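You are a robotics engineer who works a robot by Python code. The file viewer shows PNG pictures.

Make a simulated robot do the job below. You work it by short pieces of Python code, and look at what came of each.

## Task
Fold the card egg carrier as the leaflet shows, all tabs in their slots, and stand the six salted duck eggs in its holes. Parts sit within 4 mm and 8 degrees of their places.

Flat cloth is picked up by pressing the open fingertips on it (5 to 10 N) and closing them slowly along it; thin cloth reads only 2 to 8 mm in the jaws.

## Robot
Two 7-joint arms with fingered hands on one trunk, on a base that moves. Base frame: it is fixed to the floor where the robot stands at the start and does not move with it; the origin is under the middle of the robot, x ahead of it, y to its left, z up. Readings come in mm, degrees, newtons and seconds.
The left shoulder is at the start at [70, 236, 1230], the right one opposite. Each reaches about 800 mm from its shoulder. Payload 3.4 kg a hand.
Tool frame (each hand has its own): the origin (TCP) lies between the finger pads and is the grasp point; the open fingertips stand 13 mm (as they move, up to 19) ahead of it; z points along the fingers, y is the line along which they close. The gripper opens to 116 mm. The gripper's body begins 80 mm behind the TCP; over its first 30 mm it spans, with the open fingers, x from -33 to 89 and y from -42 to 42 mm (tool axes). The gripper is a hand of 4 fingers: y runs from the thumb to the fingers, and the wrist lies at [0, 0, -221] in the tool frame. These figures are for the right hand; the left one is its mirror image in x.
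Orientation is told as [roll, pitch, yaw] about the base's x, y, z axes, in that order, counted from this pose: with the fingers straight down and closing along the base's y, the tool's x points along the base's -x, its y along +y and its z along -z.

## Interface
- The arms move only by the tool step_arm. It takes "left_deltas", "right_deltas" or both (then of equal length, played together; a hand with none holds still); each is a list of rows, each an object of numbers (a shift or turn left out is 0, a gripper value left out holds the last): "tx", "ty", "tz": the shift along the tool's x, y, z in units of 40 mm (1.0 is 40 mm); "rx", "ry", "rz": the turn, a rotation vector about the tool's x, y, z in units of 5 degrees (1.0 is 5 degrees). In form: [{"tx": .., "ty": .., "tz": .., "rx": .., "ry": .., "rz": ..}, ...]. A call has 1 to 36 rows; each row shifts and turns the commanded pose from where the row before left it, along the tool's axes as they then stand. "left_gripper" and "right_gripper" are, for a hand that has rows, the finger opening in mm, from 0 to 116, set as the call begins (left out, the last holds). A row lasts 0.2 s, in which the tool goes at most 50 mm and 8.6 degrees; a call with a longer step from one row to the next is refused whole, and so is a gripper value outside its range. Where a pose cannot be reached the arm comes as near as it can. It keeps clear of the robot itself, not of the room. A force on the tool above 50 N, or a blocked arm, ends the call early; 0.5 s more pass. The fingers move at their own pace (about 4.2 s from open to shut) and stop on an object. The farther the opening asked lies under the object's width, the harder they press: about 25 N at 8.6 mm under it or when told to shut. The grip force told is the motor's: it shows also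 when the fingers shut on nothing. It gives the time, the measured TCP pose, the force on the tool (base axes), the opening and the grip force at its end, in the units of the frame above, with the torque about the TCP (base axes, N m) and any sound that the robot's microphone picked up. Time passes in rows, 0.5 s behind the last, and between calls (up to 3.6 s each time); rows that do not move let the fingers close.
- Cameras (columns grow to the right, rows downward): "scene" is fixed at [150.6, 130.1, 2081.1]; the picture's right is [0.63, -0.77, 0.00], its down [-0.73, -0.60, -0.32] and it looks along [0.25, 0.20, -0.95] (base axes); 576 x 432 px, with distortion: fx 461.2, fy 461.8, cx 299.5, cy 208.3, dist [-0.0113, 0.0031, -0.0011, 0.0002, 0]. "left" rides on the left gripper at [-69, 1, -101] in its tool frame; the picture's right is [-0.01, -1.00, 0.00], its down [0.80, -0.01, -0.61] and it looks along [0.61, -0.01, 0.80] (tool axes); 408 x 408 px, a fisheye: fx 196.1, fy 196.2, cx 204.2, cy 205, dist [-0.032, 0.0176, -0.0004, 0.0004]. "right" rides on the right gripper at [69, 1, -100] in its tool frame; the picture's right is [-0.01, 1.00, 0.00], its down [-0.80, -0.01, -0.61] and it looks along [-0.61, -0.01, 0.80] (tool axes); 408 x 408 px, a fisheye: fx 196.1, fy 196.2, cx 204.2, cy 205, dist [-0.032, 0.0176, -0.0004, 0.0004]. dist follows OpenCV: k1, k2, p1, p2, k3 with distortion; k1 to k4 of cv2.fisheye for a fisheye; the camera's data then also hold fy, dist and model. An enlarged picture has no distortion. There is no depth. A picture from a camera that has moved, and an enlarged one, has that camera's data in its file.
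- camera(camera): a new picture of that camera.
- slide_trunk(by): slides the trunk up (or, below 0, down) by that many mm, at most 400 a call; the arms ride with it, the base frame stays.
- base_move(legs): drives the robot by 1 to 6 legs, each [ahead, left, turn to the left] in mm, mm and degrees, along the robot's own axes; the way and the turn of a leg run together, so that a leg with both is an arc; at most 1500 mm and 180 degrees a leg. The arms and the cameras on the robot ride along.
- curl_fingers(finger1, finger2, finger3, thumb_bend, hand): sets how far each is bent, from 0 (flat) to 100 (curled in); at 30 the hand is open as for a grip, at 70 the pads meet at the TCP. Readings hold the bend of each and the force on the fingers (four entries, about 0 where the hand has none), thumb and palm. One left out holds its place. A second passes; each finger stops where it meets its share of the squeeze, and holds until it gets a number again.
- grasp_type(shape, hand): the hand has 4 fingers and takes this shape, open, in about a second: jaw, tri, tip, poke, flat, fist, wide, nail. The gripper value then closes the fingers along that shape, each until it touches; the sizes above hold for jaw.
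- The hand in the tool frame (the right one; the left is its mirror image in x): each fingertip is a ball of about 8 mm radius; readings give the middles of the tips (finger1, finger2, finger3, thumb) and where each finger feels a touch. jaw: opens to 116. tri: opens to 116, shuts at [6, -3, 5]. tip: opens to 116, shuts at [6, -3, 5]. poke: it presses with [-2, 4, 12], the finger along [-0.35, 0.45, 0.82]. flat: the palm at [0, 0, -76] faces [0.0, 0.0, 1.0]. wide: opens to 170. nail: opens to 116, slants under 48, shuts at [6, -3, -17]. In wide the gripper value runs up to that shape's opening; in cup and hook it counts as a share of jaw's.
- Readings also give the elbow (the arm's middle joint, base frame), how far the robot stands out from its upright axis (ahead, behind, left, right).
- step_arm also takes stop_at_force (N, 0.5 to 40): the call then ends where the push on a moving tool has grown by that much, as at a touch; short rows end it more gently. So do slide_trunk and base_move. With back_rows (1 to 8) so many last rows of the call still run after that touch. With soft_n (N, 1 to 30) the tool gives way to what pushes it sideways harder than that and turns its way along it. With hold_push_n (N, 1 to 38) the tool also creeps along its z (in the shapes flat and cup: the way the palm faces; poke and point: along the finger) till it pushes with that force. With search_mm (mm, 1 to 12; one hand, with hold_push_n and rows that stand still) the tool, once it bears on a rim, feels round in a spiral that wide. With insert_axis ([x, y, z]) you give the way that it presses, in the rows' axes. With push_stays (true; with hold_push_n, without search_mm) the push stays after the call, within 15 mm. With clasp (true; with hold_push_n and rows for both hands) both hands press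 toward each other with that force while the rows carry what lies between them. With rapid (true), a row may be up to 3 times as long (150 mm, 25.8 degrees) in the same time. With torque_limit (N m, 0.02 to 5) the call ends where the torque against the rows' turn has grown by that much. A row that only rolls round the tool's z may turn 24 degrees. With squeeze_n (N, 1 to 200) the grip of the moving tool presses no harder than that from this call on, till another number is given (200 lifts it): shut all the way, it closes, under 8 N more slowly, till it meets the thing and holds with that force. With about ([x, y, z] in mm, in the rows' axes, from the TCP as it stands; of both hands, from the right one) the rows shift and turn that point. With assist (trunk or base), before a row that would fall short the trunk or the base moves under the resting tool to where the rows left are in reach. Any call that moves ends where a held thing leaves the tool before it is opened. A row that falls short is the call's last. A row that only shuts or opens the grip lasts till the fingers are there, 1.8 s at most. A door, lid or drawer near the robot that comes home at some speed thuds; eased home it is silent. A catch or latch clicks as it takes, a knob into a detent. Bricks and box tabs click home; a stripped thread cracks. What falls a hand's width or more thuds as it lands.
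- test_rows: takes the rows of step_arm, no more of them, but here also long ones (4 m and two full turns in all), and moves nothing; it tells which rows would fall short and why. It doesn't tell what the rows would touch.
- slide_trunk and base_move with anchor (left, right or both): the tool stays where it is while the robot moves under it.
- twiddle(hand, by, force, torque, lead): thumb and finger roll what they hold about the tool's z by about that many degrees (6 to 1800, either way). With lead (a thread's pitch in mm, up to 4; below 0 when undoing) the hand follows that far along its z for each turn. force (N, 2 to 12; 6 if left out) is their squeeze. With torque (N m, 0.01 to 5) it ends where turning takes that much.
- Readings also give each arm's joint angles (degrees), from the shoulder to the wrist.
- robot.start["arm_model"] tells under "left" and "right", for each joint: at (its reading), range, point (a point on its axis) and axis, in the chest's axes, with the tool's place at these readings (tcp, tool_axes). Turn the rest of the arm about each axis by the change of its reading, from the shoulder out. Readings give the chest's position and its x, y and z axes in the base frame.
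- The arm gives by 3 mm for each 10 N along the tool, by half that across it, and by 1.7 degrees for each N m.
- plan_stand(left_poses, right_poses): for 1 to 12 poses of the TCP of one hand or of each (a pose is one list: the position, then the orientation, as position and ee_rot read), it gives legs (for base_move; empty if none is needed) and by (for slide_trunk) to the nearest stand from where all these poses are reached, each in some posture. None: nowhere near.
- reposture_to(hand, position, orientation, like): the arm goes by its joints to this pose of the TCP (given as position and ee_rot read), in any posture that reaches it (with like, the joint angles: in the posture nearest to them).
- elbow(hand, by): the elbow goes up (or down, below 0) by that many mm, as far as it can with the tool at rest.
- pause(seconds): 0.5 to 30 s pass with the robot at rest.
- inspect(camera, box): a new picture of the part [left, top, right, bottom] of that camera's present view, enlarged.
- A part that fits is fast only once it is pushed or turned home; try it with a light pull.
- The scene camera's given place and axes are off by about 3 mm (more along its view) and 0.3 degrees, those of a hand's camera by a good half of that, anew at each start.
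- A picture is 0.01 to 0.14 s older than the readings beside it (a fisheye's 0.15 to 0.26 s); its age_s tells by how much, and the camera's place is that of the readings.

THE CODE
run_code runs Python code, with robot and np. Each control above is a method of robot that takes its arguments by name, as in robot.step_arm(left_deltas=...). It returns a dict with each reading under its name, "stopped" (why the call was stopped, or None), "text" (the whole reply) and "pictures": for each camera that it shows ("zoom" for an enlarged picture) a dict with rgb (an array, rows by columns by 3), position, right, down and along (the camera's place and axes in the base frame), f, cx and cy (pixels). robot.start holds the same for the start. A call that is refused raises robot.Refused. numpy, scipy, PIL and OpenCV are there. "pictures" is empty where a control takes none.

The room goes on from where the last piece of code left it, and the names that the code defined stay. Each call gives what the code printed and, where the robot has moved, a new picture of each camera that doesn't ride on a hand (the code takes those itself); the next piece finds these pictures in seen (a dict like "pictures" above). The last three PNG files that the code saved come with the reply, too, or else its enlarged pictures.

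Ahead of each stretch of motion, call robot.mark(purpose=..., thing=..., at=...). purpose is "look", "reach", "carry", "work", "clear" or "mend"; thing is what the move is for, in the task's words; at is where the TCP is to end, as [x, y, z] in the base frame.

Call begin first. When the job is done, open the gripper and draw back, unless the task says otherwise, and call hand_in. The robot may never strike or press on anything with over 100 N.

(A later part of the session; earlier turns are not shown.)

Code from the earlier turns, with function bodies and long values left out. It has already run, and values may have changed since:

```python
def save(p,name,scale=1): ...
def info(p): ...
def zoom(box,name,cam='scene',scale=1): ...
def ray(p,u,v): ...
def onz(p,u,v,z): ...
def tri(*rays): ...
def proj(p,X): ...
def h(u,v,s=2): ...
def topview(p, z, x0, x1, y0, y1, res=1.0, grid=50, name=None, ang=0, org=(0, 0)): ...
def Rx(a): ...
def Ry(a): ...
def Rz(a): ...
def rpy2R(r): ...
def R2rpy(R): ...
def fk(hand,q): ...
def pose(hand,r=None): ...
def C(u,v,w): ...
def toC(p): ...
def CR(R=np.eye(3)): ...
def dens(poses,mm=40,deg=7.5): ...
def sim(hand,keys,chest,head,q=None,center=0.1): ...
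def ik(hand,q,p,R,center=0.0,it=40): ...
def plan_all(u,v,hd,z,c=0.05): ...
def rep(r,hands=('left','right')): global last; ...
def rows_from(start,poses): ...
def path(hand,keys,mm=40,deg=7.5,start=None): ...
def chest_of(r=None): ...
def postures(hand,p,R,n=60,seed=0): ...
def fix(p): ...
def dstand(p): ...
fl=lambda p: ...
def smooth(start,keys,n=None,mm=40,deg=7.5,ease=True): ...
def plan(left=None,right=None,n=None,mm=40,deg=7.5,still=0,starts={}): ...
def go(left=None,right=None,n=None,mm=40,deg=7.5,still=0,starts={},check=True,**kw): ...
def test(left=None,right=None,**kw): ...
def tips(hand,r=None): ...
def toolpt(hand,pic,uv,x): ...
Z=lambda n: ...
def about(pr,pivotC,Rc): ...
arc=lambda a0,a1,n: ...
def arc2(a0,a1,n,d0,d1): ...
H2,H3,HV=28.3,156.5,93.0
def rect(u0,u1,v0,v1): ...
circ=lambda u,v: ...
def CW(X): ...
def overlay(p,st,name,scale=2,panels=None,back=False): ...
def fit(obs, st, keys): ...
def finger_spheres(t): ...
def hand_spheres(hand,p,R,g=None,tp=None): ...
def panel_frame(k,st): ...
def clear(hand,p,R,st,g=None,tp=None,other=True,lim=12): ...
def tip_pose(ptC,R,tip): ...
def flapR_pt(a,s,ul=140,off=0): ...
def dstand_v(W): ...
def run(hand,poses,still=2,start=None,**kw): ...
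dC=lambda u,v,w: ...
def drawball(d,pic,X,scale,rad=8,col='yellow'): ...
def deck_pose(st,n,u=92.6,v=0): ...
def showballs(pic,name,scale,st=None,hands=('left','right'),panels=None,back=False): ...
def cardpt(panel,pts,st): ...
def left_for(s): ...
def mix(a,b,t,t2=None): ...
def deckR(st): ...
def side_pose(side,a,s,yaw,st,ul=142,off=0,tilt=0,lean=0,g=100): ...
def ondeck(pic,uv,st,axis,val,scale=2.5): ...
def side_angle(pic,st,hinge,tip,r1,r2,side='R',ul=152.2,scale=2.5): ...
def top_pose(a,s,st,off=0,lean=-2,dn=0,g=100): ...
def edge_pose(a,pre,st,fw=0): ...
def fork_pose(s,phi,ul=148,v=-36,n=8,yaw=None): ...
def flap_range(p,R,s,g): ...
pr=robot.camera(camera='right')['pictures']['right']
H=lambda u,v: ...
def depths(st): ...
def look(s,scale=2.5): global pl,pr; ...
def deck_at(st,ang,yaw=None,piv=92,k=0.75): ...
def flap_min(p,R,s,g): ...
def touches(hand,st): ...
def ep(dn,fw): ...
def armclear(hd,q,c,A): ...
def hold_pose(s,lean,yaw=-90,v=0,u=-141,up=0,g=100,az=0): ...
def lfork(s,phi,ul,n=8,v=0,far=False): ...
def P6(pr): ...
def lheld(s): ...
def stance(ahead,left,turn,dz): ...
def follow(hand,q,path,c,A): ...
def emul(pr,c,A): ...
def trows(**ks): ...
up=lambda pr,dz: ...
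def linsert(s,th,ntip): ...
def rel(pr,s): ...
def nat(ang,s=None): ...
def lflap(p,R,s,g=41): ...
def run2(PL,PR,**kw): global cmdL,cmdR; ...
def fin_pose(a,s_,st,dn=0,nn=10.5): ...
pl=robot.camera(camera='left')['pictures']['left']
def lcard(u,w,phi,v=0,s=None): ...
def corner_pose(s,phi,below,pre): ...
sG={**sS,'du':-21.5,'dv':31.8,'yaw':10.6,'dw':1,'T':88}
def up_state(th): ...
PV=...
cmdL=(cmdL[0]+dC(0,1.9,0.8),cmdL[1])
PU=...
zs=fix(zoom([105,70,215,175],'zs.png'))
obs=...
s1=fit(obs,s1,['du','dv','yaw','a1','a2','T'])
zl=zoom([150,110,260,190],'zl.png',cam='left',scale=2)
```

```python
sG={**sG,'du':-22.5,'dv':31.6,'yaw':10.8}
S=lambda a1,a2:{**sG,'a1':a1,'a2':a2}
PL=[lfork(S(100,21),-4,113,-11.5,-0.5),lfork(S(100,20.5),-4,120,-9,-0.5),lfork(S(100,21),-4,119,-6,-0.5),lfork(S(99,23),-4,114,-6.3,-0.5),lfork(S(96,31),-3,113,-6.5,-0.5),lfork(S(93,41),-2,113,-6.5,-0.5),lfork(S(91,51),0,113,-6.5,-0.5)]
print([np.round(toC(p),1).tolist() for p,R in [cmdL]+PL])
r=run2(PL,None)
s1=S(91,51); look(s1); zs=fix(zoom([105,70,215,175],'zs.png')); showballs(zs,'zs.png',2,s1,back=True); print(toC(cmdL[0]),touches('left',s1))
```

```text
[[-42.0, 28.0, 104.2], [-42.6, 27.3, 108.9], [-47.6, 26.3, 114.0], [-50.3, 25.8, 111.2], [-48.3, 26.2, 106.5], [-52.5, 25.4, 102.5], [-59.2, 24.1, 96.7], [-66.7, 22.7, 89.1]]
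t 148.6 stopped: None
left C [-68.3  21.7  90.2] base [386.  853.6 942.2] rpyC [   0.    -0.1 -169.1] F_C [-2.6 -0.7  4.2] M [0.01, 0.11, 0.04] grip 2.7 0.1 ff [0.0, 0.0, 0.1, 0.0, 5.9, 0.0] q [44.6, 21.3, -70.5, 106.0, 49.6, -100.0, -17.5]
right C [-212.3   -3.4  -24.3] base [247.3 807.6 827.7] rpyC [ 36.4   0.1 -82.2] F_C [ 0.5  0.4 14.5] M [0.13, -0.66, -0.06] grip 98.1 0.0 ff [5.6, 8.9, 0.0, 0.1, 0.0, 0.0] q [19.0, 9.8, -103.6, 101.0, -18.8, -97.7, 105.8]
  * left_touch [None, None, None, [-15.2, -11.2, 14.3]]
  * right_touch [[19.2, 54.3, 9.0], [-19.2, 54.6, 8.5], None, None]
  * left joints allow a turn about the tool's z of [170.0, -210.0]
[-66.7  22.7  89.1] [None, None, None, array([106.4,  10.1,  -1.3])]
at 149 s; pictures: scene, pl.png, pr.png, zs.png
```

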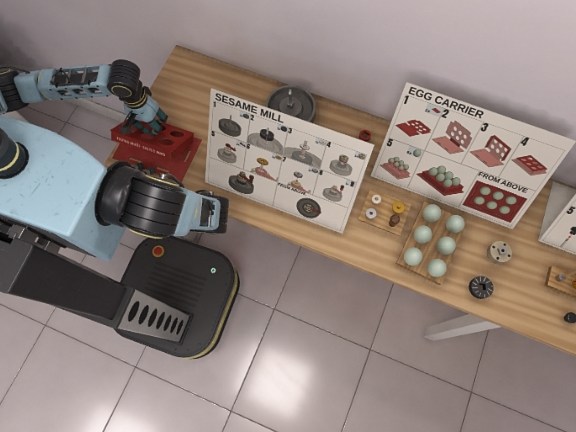

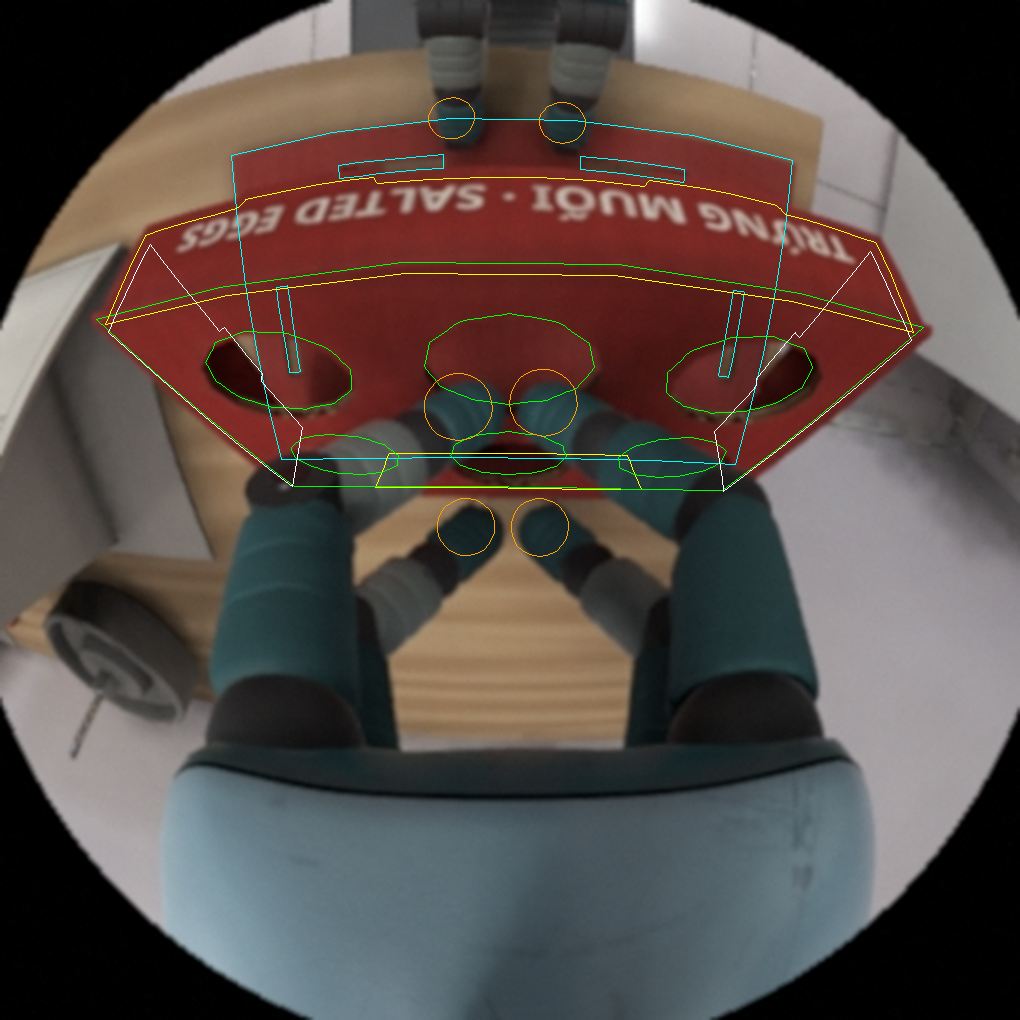

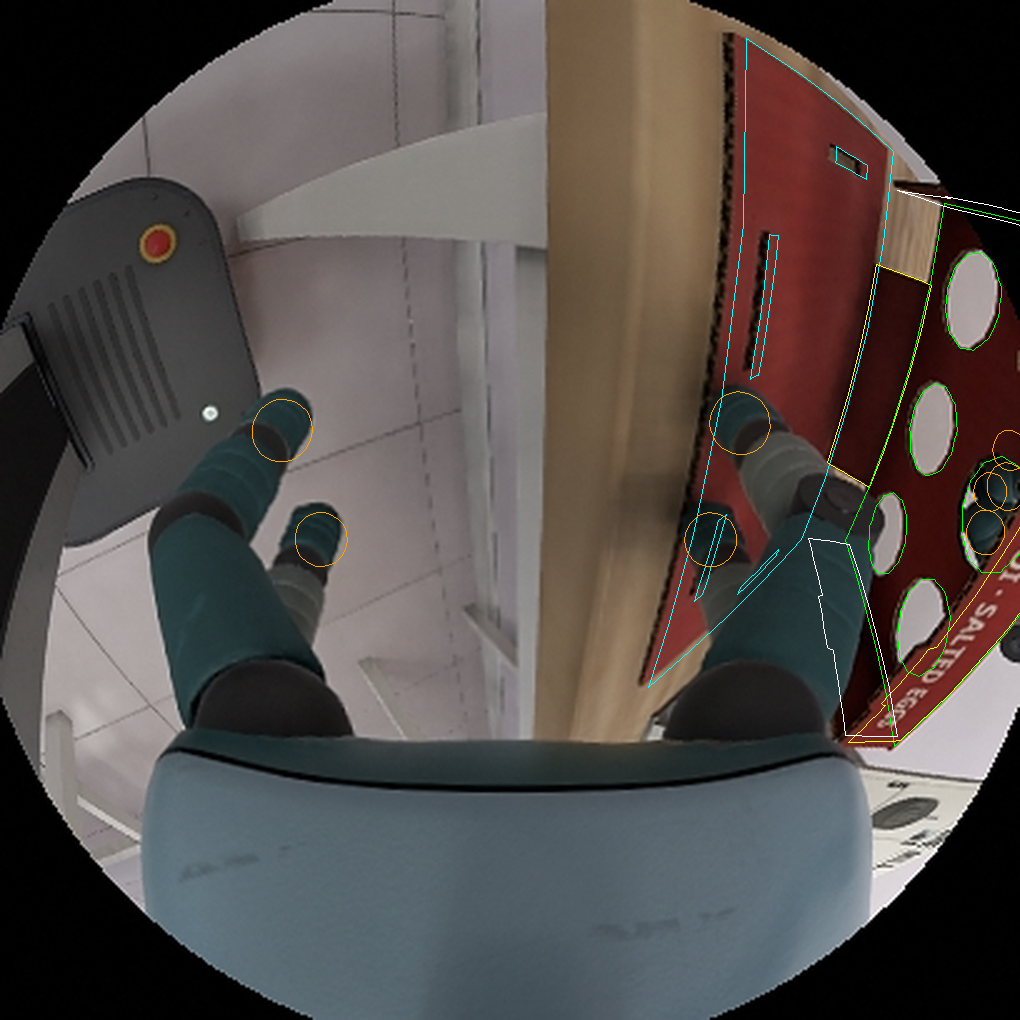

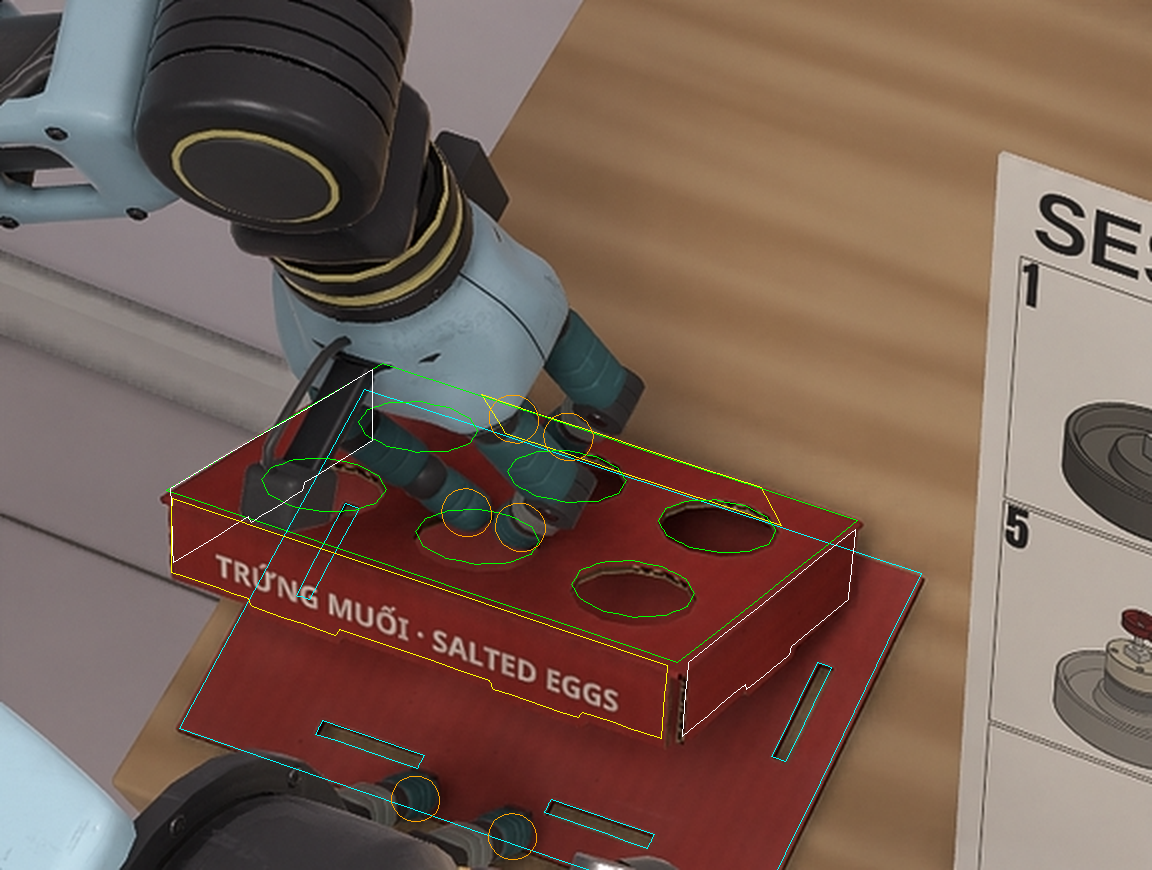

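```python
PL=[lfork(S(90,61),2,113,-6.5,-0.5),lfork(S(89,71),4,113,-6.5,-0.5),lfork(S(88.5,79),6,113,-6.5,-0.5),lfork(S(88,85),7,113,-6.5,-0.5)]
r=run2(PL,None)
s1=S(89,84); zs=fix(zoom([110,100,210,185],'zs.png',scale=2)); print(toC(cmdL[0]),touches('left',s1))
zr=zoom([270,0,408,200],'zr.png',cam='right',scale=2.5)
pl=robot.camera(camera='left')['pictures']['left']; showballs(pl,'pl.png',2.5,s1,back=True)
```

```text
t 150.9 stopped: None
left C [-83.3  18.4  50.3] base [371.7 848.1 902.3] rpyC [   0.1    7.1 -168.9] F_C [ 0.4 -0.1  2.5] M [-0.02, 0.03, 0.0] grip 3.1 0.1 ff [0.1, 0.1, 0.0, 0.0, 2.1, 0.1] q [40.2, 23.8, -76.8, 109.8, 37.7, -93.6, -13.3]
right C [-212.4   -3.3  -24. ] base [247.2 807.7 828. ] rpyC [ 36.5   0.2 -82.1] F_C [-0.7 -0.9 15.1] M [0.23, -0.72, 0.01] grip 99.3 0.1 ff [8.7, 7.9, 0.0, 0.0, 0.0, 0.0] q [19.0, 9.8, -103.7, 101.1, -18.9, -97.7, 105.8]
  * left_touch [None, None, None, [-19.1, -11.4, 13.9]]
  * right_touch [[18.9, 55.6, 8.9], [-19.0, 55.2, 9.3], None, None]
  * left joints allow a turn about the tool's z of [190.0, -210.0]
[-85.5  19.1  50.5] [None, None, None, array([108.4,   9.7,   2.2])]
at 151 s; pictures: scene, zs.png, zr.png, pl.png
```

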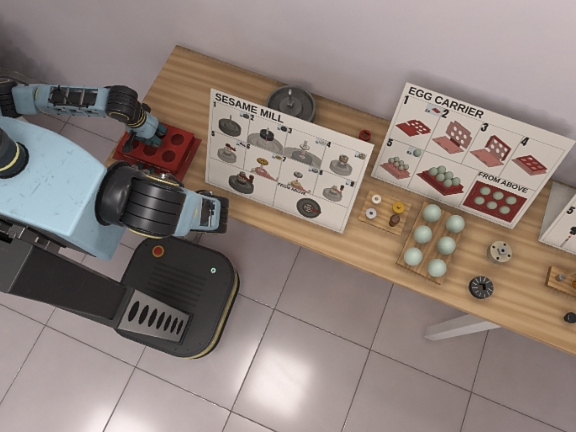

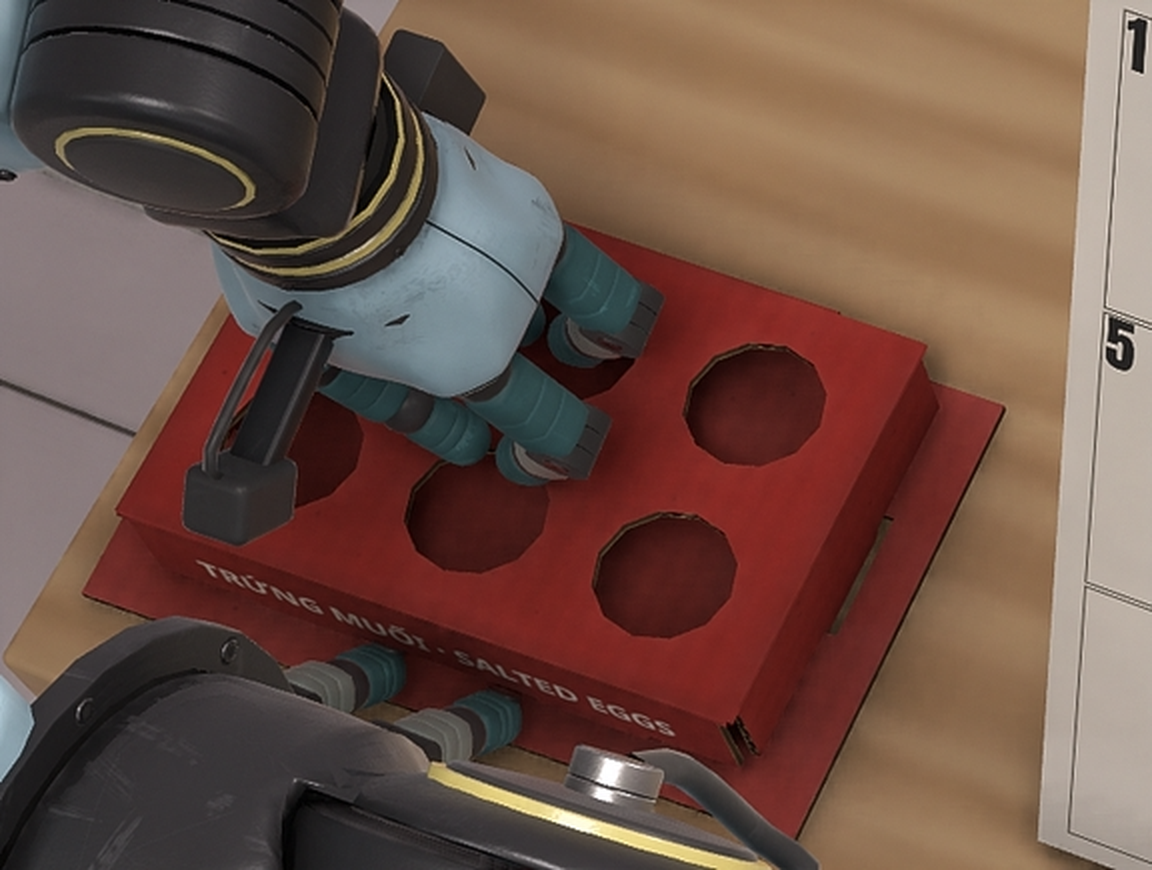

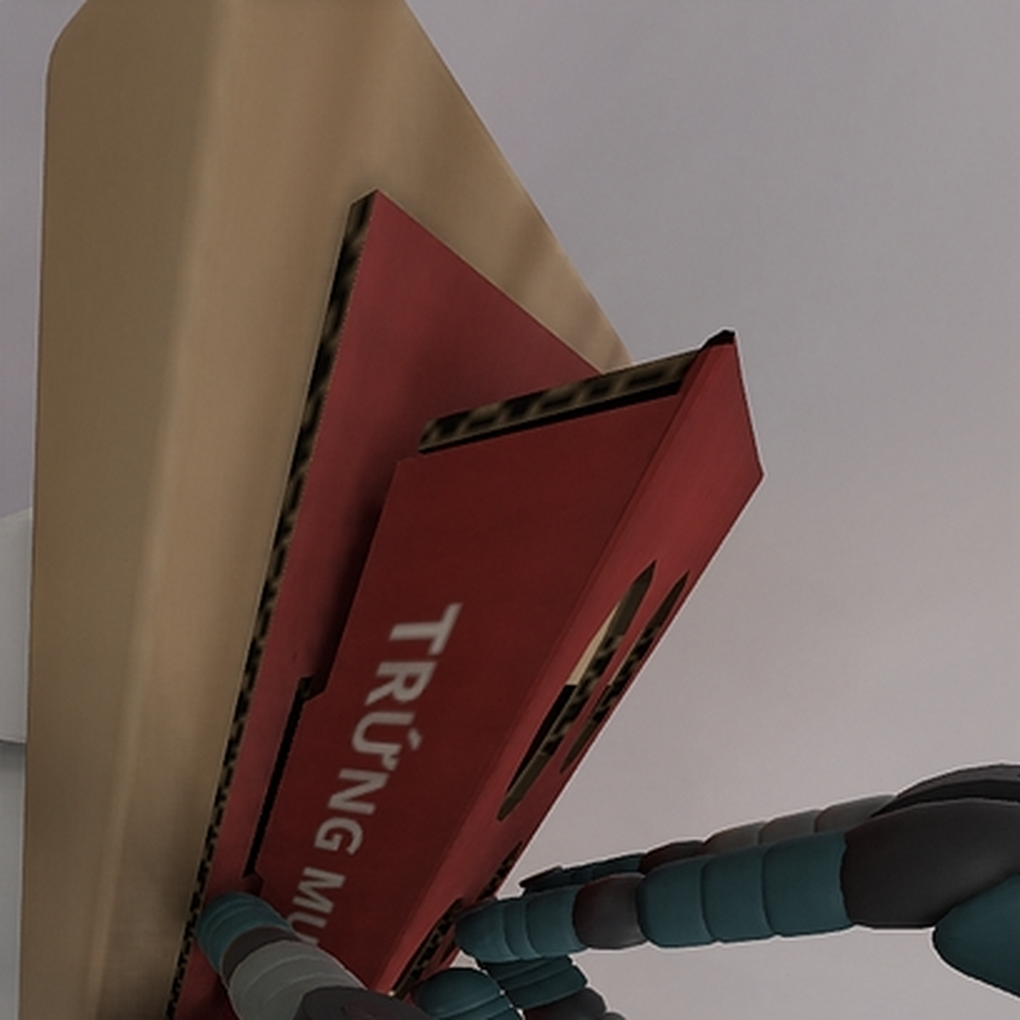

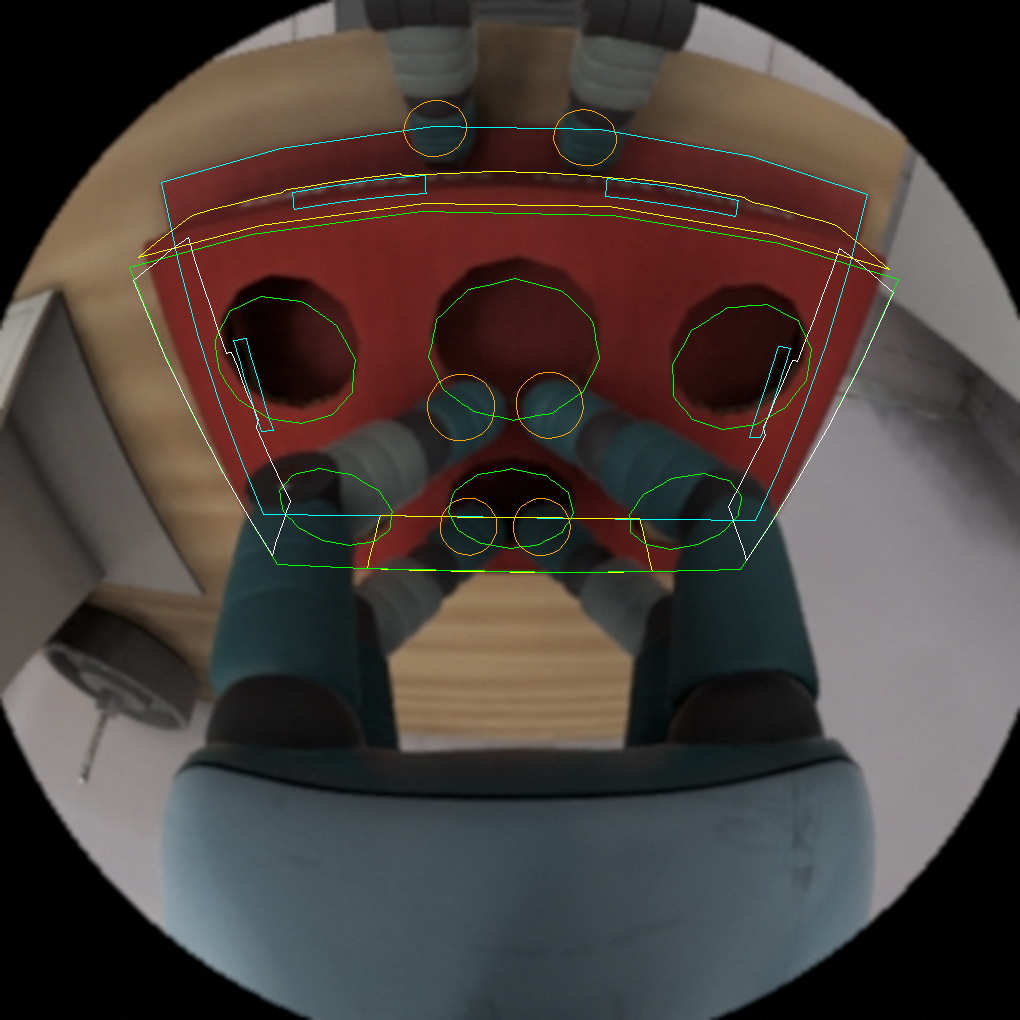

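```python
oR=[(zr,H(377,190),'base',(-145.3,111,0)),(zr,H(301,678),'base',(-130.8,64.6,0)),(zr,H(245,874),'base',(-130.8,24.8,0)),(zr,H(398,463),'T',(183.7,90,-2.8)),(zr,H(323,692),'T',(183.7,60,-2.8)),(zr,H(305,701),'T',(186.4,60,-2.8)),(zr,H(256,872),'T',(186.4,29,-2.8)),(zr,H(735,344),'deck',(156.5,93,-2.8)),(zr,H(764,473),'deck',(29,93,-2.8))]
oS=[(zs,h(1004,407),'base',(0,-111,0)),(zs,h(82,594),'base',(-145.3,111,0)),(zs,h(925,346),'deck',(29,-93,-2.8)),(zs,h(116,511),'deck',(156.5,93,-2.8)),(zs,h(739,714),'deck',(156.5,-93,-2.8)),(zs,h(754,404),'deck',(63.9,-57.4,-2.8)),(zs,h(664,575),'deck',(121.3,-57.4,-2.8)),(zs,h(893,518),'base',(-44.8,-96.2,0)),(zs,h(838,634),'base',(-84,-96.2,0)),(zs,h(741,765),'T',(183.7,-90,-2.8))]
def tabs(s):
    o,A=panel_frame('base',s); f=lambda k,p:np.round((CW(cardpt(k,p,s))-o)@A,1).tolist()
    print('  T tab',f('T',[[186.4,45,-1.4]]),'side tab',f('R',[[76,-123.4,-1.4],[109,-123.4,-1.4]]))
for ob in (oR,oS,oR+oS):
    s1=fit(ob,S(93,84),['du','dv','dw','yaw','a1','a2','T']); tabs(s1)
print(touches('left',s1))
z1=zoom([270,60,340,170],'z1.png',cam='right',scale=2.5)
z2=fix(zoom([160,130,200,175],'z2.png',scale=2))
```

```text
{'du': -23.5, 'dv': 33.0, 'dw': 1.1, 'yaw': 11.1, 'a1': 90.5, 'a2': 86.7, 'T': 85.2} res mm [ 0.7 -0.9  0.4 -1.2 -0.2  1.3  0.7 -1.3 -0.2  3.6  0.4  1.1  0.5 -0.9 -0.7  0.4 -1.2 -0.9]
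  T tab [[-132.2, 45.0, 3.6]] side tab [[-49.4, -92.7, -1.1], [-82.3, -92.7, 0.5]]
{'du': -25.2, 'dv': 26.4, 'dw': 9.5, 'yaw': 10.9, 'a1': 92.5, 'a2': 84.0, 'T': 91.2} res mm [ 0.4 -1.3  0.5  0.9 -0.2 -1.2  0.7  0.1 -3.2  1.3  0.7  0.   0.7 -0.7  0.5  0.3 -0.   0.7 -0.2 -0.1]
  T tab [[-130.4, 45.0, 4.7]] side tab [[-50.7, -92.7, -0.6], [-83.6, -92.7, 1.4]]
{'du': -23.4, 'dv': 32.6, 'dw': 1.1, 'yaw': 11.0, 'a1': 91.5, 'a2': 85.6, 'T': 88.0} res mm [ 0.8 -0.1  0.5 -0.8 -0.2  1.5  0.9 -0.5  0.1  3.7  0.7  1.3  0.8 -1.1 -1.2  1.  -2.   0.4 -2.  -1.8  0.   0.5 -2.2 -1.9  1.   0.1 -4.3  0.5 -0.9 -0.5 -0.4
 -1.3 -1.6 -0.4 -1.9 -0.2 -1.8  0.1]
  T tab [[-131.3, 45.0, 3.4]] side tab [[-49.9, -92.7, -1.1], [-82.9, -92.7, 0.5]]
[None, None, None, array([106.5,   8.9,  -3.7])]
at 151 s; pictures: z1.png, z2.png
```

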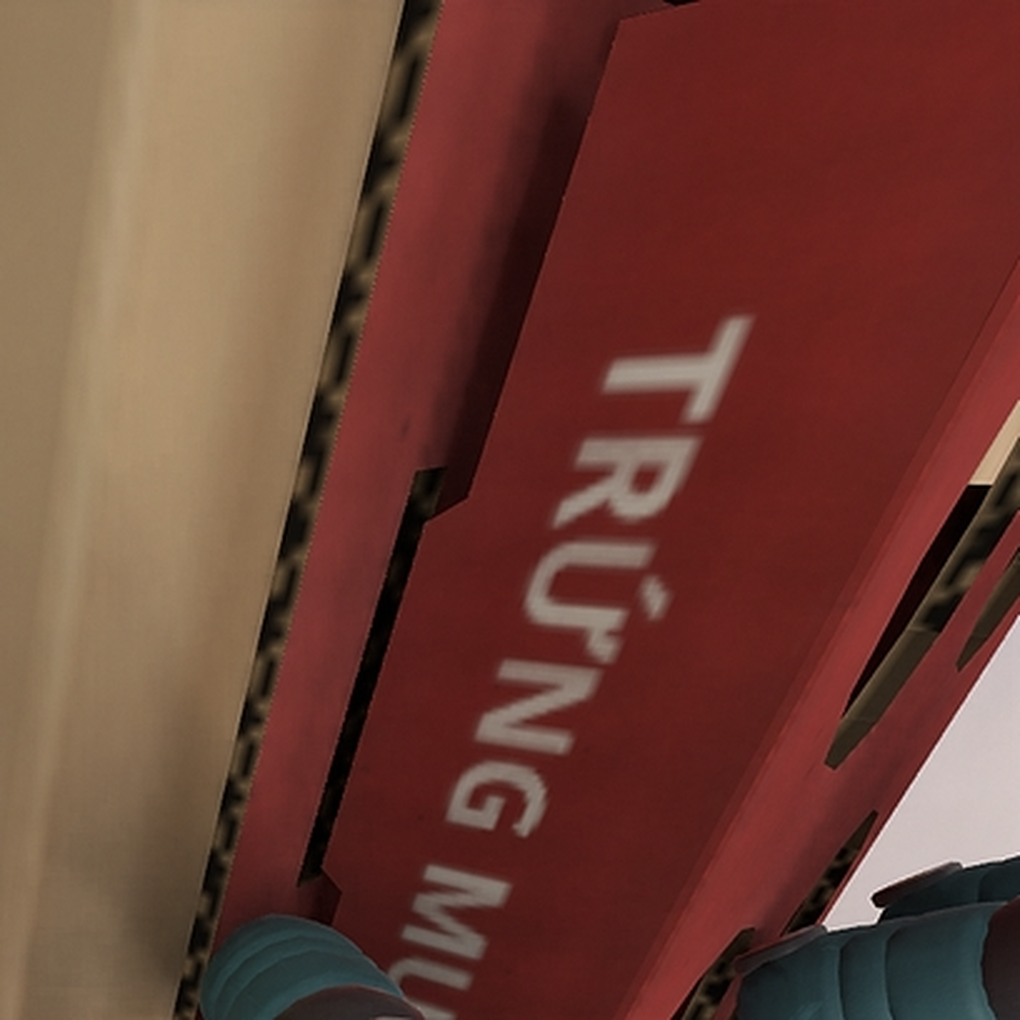

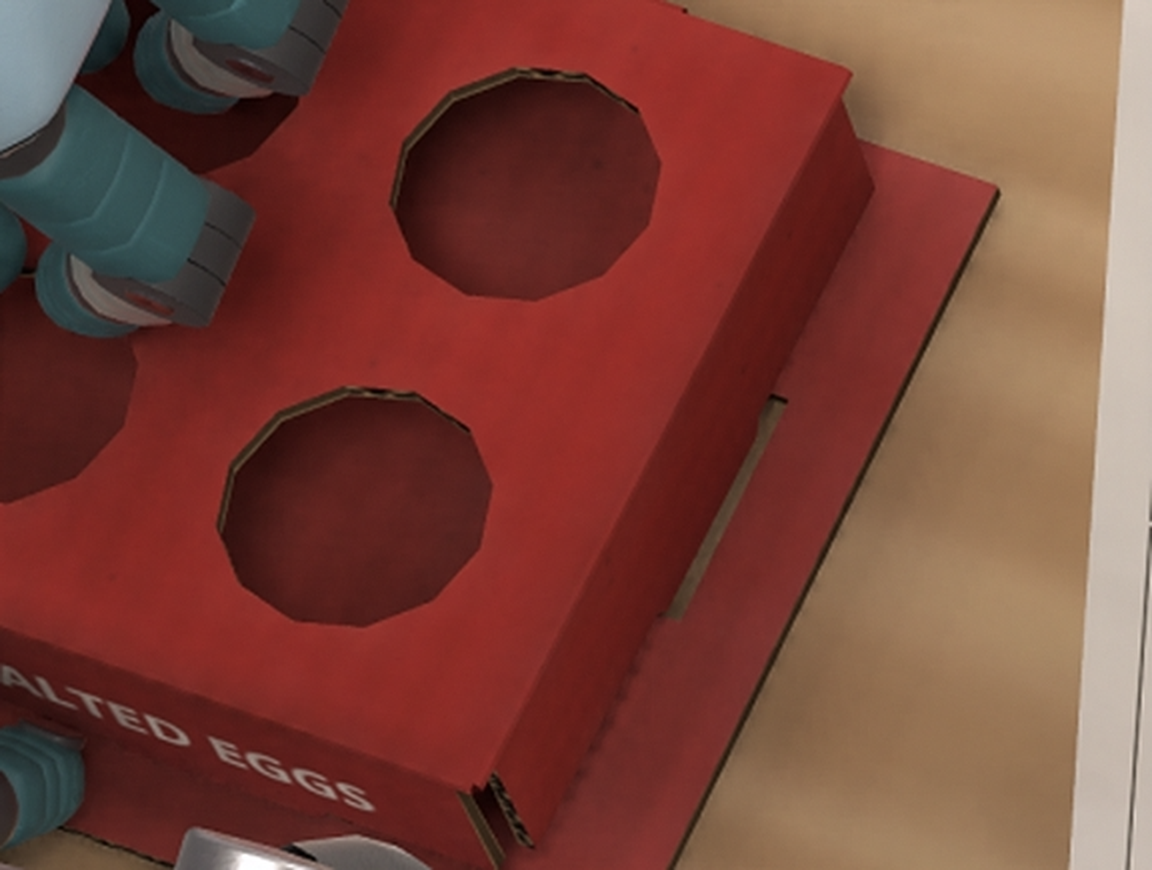

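```python
def bright(p,name,scale=2,gam=0.5):
    a=(np.asarray(p['rgb']).astype(float)/255)**gam*255; save({'rgb':a},name,scale)
za=robot.inspect(camera='left',box=[270,105,340,175])['pictures']['zoom']; bright(za,'za.png')
zb=robot.inspect(camera='left',box=[72,102,142,172])['pictures']['zoom']; bright(zb,'zb.png')
zc=robot.inspect(camera='right',box=[350,165,400,225])['pictures']['zoom']; bright(zc,'zc.png',2,0.8)
```

```text
at 151 s; pictures: za.png, zb.png, zc.png
```

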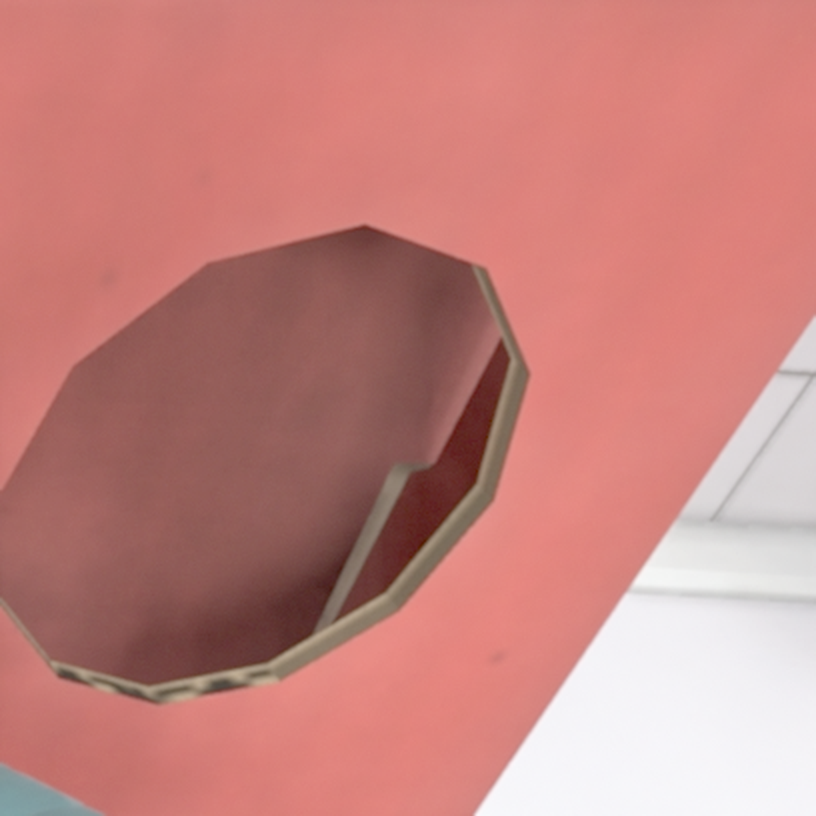

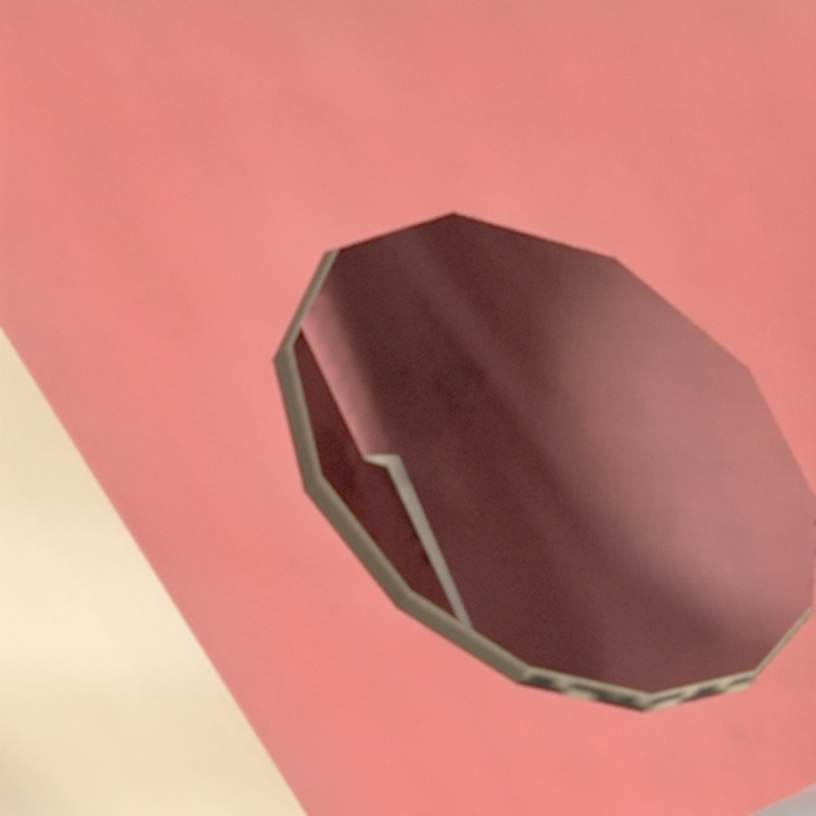

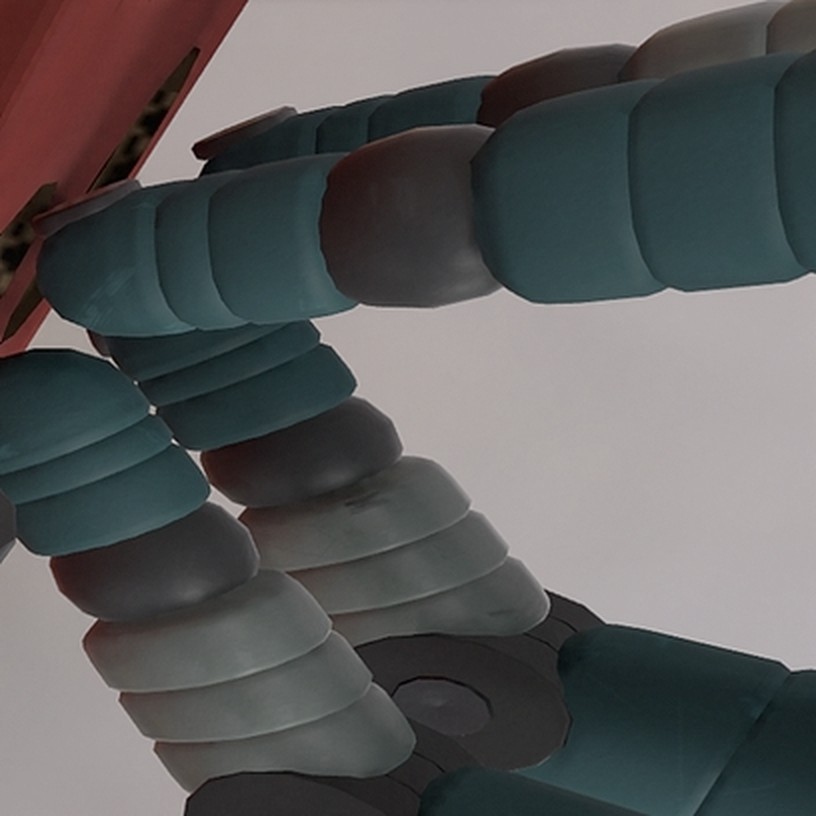

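```python
za=robot.inspect(camera='left',box=[235,45,305,115])['pictures']['zoom']; bright(za,'za.png',2.5,0.7)
zb=robot.inspect(camera='left',box=[105,40,175,110])['pictures']['zoom']; bright(zb,'zb.png',2.5,0.7)
o,A=panel_frame('base',s1); print((za['position']-o)@A,(z1['position']-o)@A,HV,H2,H3)
```

```text
[-140.7   -1.6  141.7] [-246.5   72.8   56.1] 93.0 28.3 156.5
at 151 s; pictures: za.png, zb.png
```

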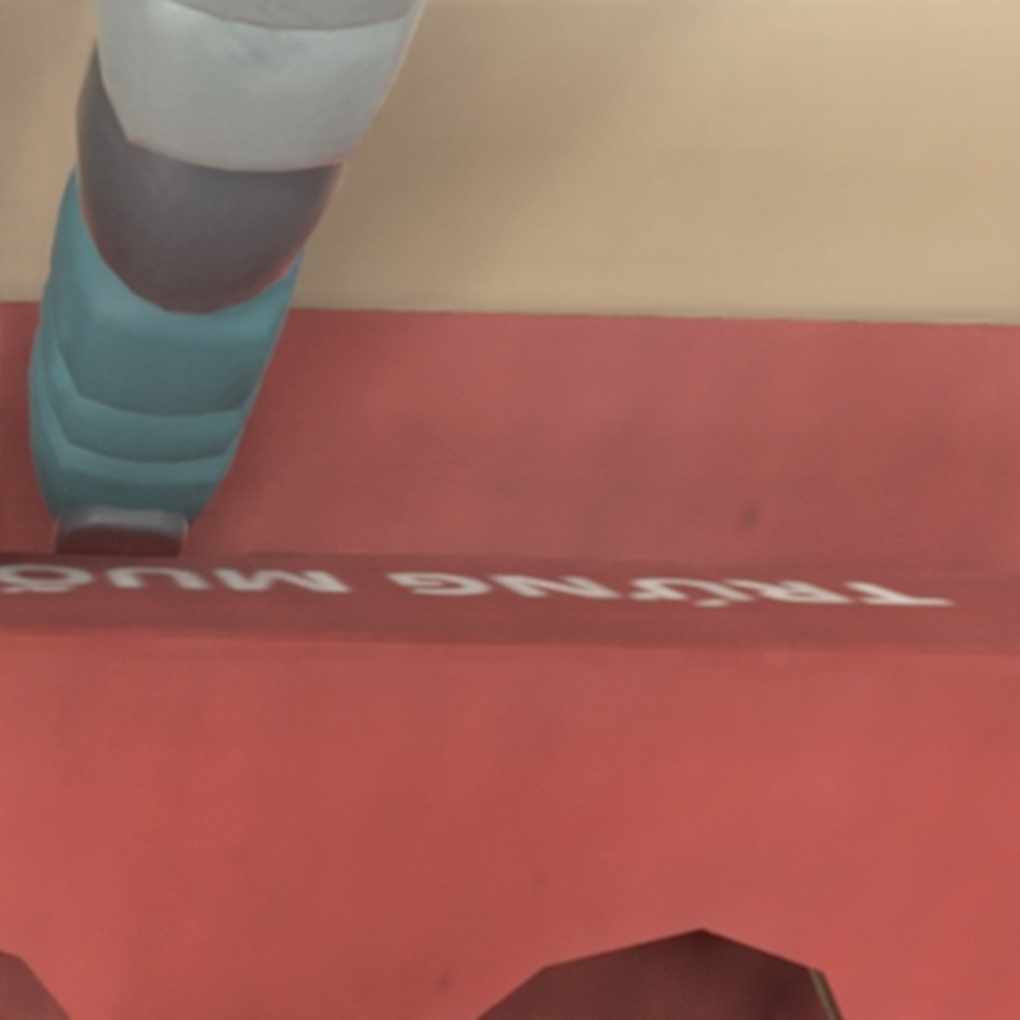

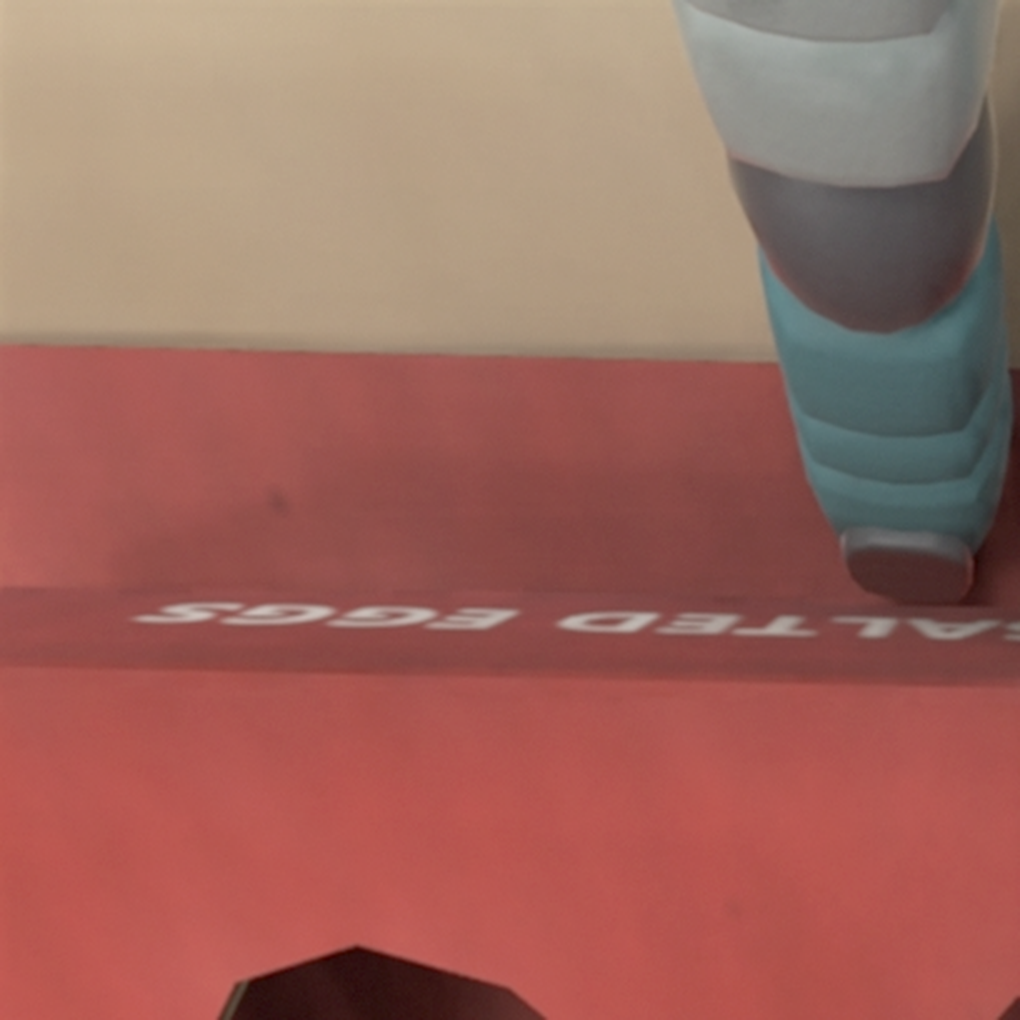

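```python
def onw(pic,uv,s,w,scale=2.5):
    o,A=panel_frame('base',s); c,d=ray(pic,*h(*uv,scale)); c=(c-o)@A; d=d@A; return c+d*(w-c[2])/d[2]
e=onw(za,(560,313),s1,0); print('edge',e); k=-145.3-e[0]
print('tab outer',onw(za,(560,556),s1,4)+[k,0,0],'top outer',onw(za,(560,641),s1,34)+[k,0,0],'nail rear end L',onw(za,(122,528),s1,14)+[k,0,0])
e=onw(zb,(500,355),s1,0); print('edge',e); k=-145.3-e[0]
print('tab outer',onw(zb,(500,593),s1,4)+[k,0,0],'top outer',onw(zb,(500,676),s1,34)+[k,0,0],'nail tip R',onw(zb,(910,602),s1,4)+[k,0,0],'nail rear end R',onw(zb,(910,552),s1,14)+[k,0,0])
# height of the tab from the right camera
sl=onw(z1,(358,680),s1,0); print('slot edge',sl); k=-130.8-sl[0]
for w in (0,1,2,3,4): print(w,onw(z1,(378,686),s1,w)+[k,0,0])
print('base edge',onw(z1,(290,640),s1,0)+[k,0,0])
```

```text
edge [-144.4   49.1    0. ]
tab outer [-132.    52.6    4. ] top outer [-130.    42.3   34. ] nail rear end L [-133.9   16.9   14. ]
edge [-145.   -49.9    0. ]
tab outer [-131.9  -53.     4. ] top outer [-129.7  -43.2   34. ] nail tip R [-131.7  -20.     4. ] nail rear end R [-135.1  -18.3   14. ]
slot edge [-131.2   46.8    0. ]
0 [-126.2   45.5    0. ]
1 [-128.3   46.     1. ]
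2 [-130.5   46.5    2. ]
3 [-132.6   47.     3. ]
4 [-134.7   47.5    4. ]
base edge [-145.6   52.6    0. ]
at 151 s; pictures: none, as the robot has not moved
```

```python
oB,AB=panel_frame('base',s1)
def nudge(du,dw,phi,base=None):
    b=base or cmdL; nt=b[0]+b[1]@[-19,0,5]+AB@[du,0,dw]; R=CR(Rz(10.9)@Ry(-phi)@Rz(180)); return (nt-R@[-19,0,5],R)
r=run2([nudge(1.7,-0.2,6),nudge(3.4,-0.4,5)],None)
def look3():
    global za,z1,zc
    za=robot.inspect(camera='left',box=[235,45,305,115])['pictures']['zoom']; bright(za,'za.png',2.5,0.7)
    z1=zoom([270,60,340,170],'z1.png',cam='right',scale=2.5)
    zc=robot.inspect(camera='left',box=[160,100,250,200])['pictures']['zoom']; bright(zc,'zc.png',2,0.7)
look3(); print(touches('left',s1))
```

```text
t 151.7 stopped: None
left C [-80.4  18.8  48.4] base [374.5 848.9 900.4] rpyC [   0.2    5.2 -169. ] F_C [-0.9  0.5  1.4] M [-0.03, 0.06, -0.03] grip 4.5 0.1 ff [0.8, 0.0, 0.0, 0.1, 1.2, 0.0] q [40.5, 23.2, -75.8, 107.8, 39.9, -93.6, -14.8]
right C [-212.3   -3.3  -24. ] base [247.3 807.7 828. ] rpyC [ 36.5   0.2 -82.1] F_C [ 0.5 -0.9 15.5] M [0.17, -0.71, -0.04] grip 99.3 0.1 ff [7.8, 7.9, 0.1, 0.0, 0.0, 0.0] q [19.0, 9.8, -103.7, 101.1, -18.9, -97.7, 105.8]
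  * left_touch [[-21.1, 9.7, 14.1], None, None, [-20.9, -10.9, 13.8]]
  * right_touch [[19.5, 55.1, 8.9], [-18.2, 54.6, 8.4], None, None]
  * left joints allow a turn about the tool's z of [180.0, -210.0]
[array([106. , -12.4,  -2. ]), None, None, array([105.8,   8.2,  -2.3])]
at 152 s; pictures: scene, za.png, z1.png, zc.png
```

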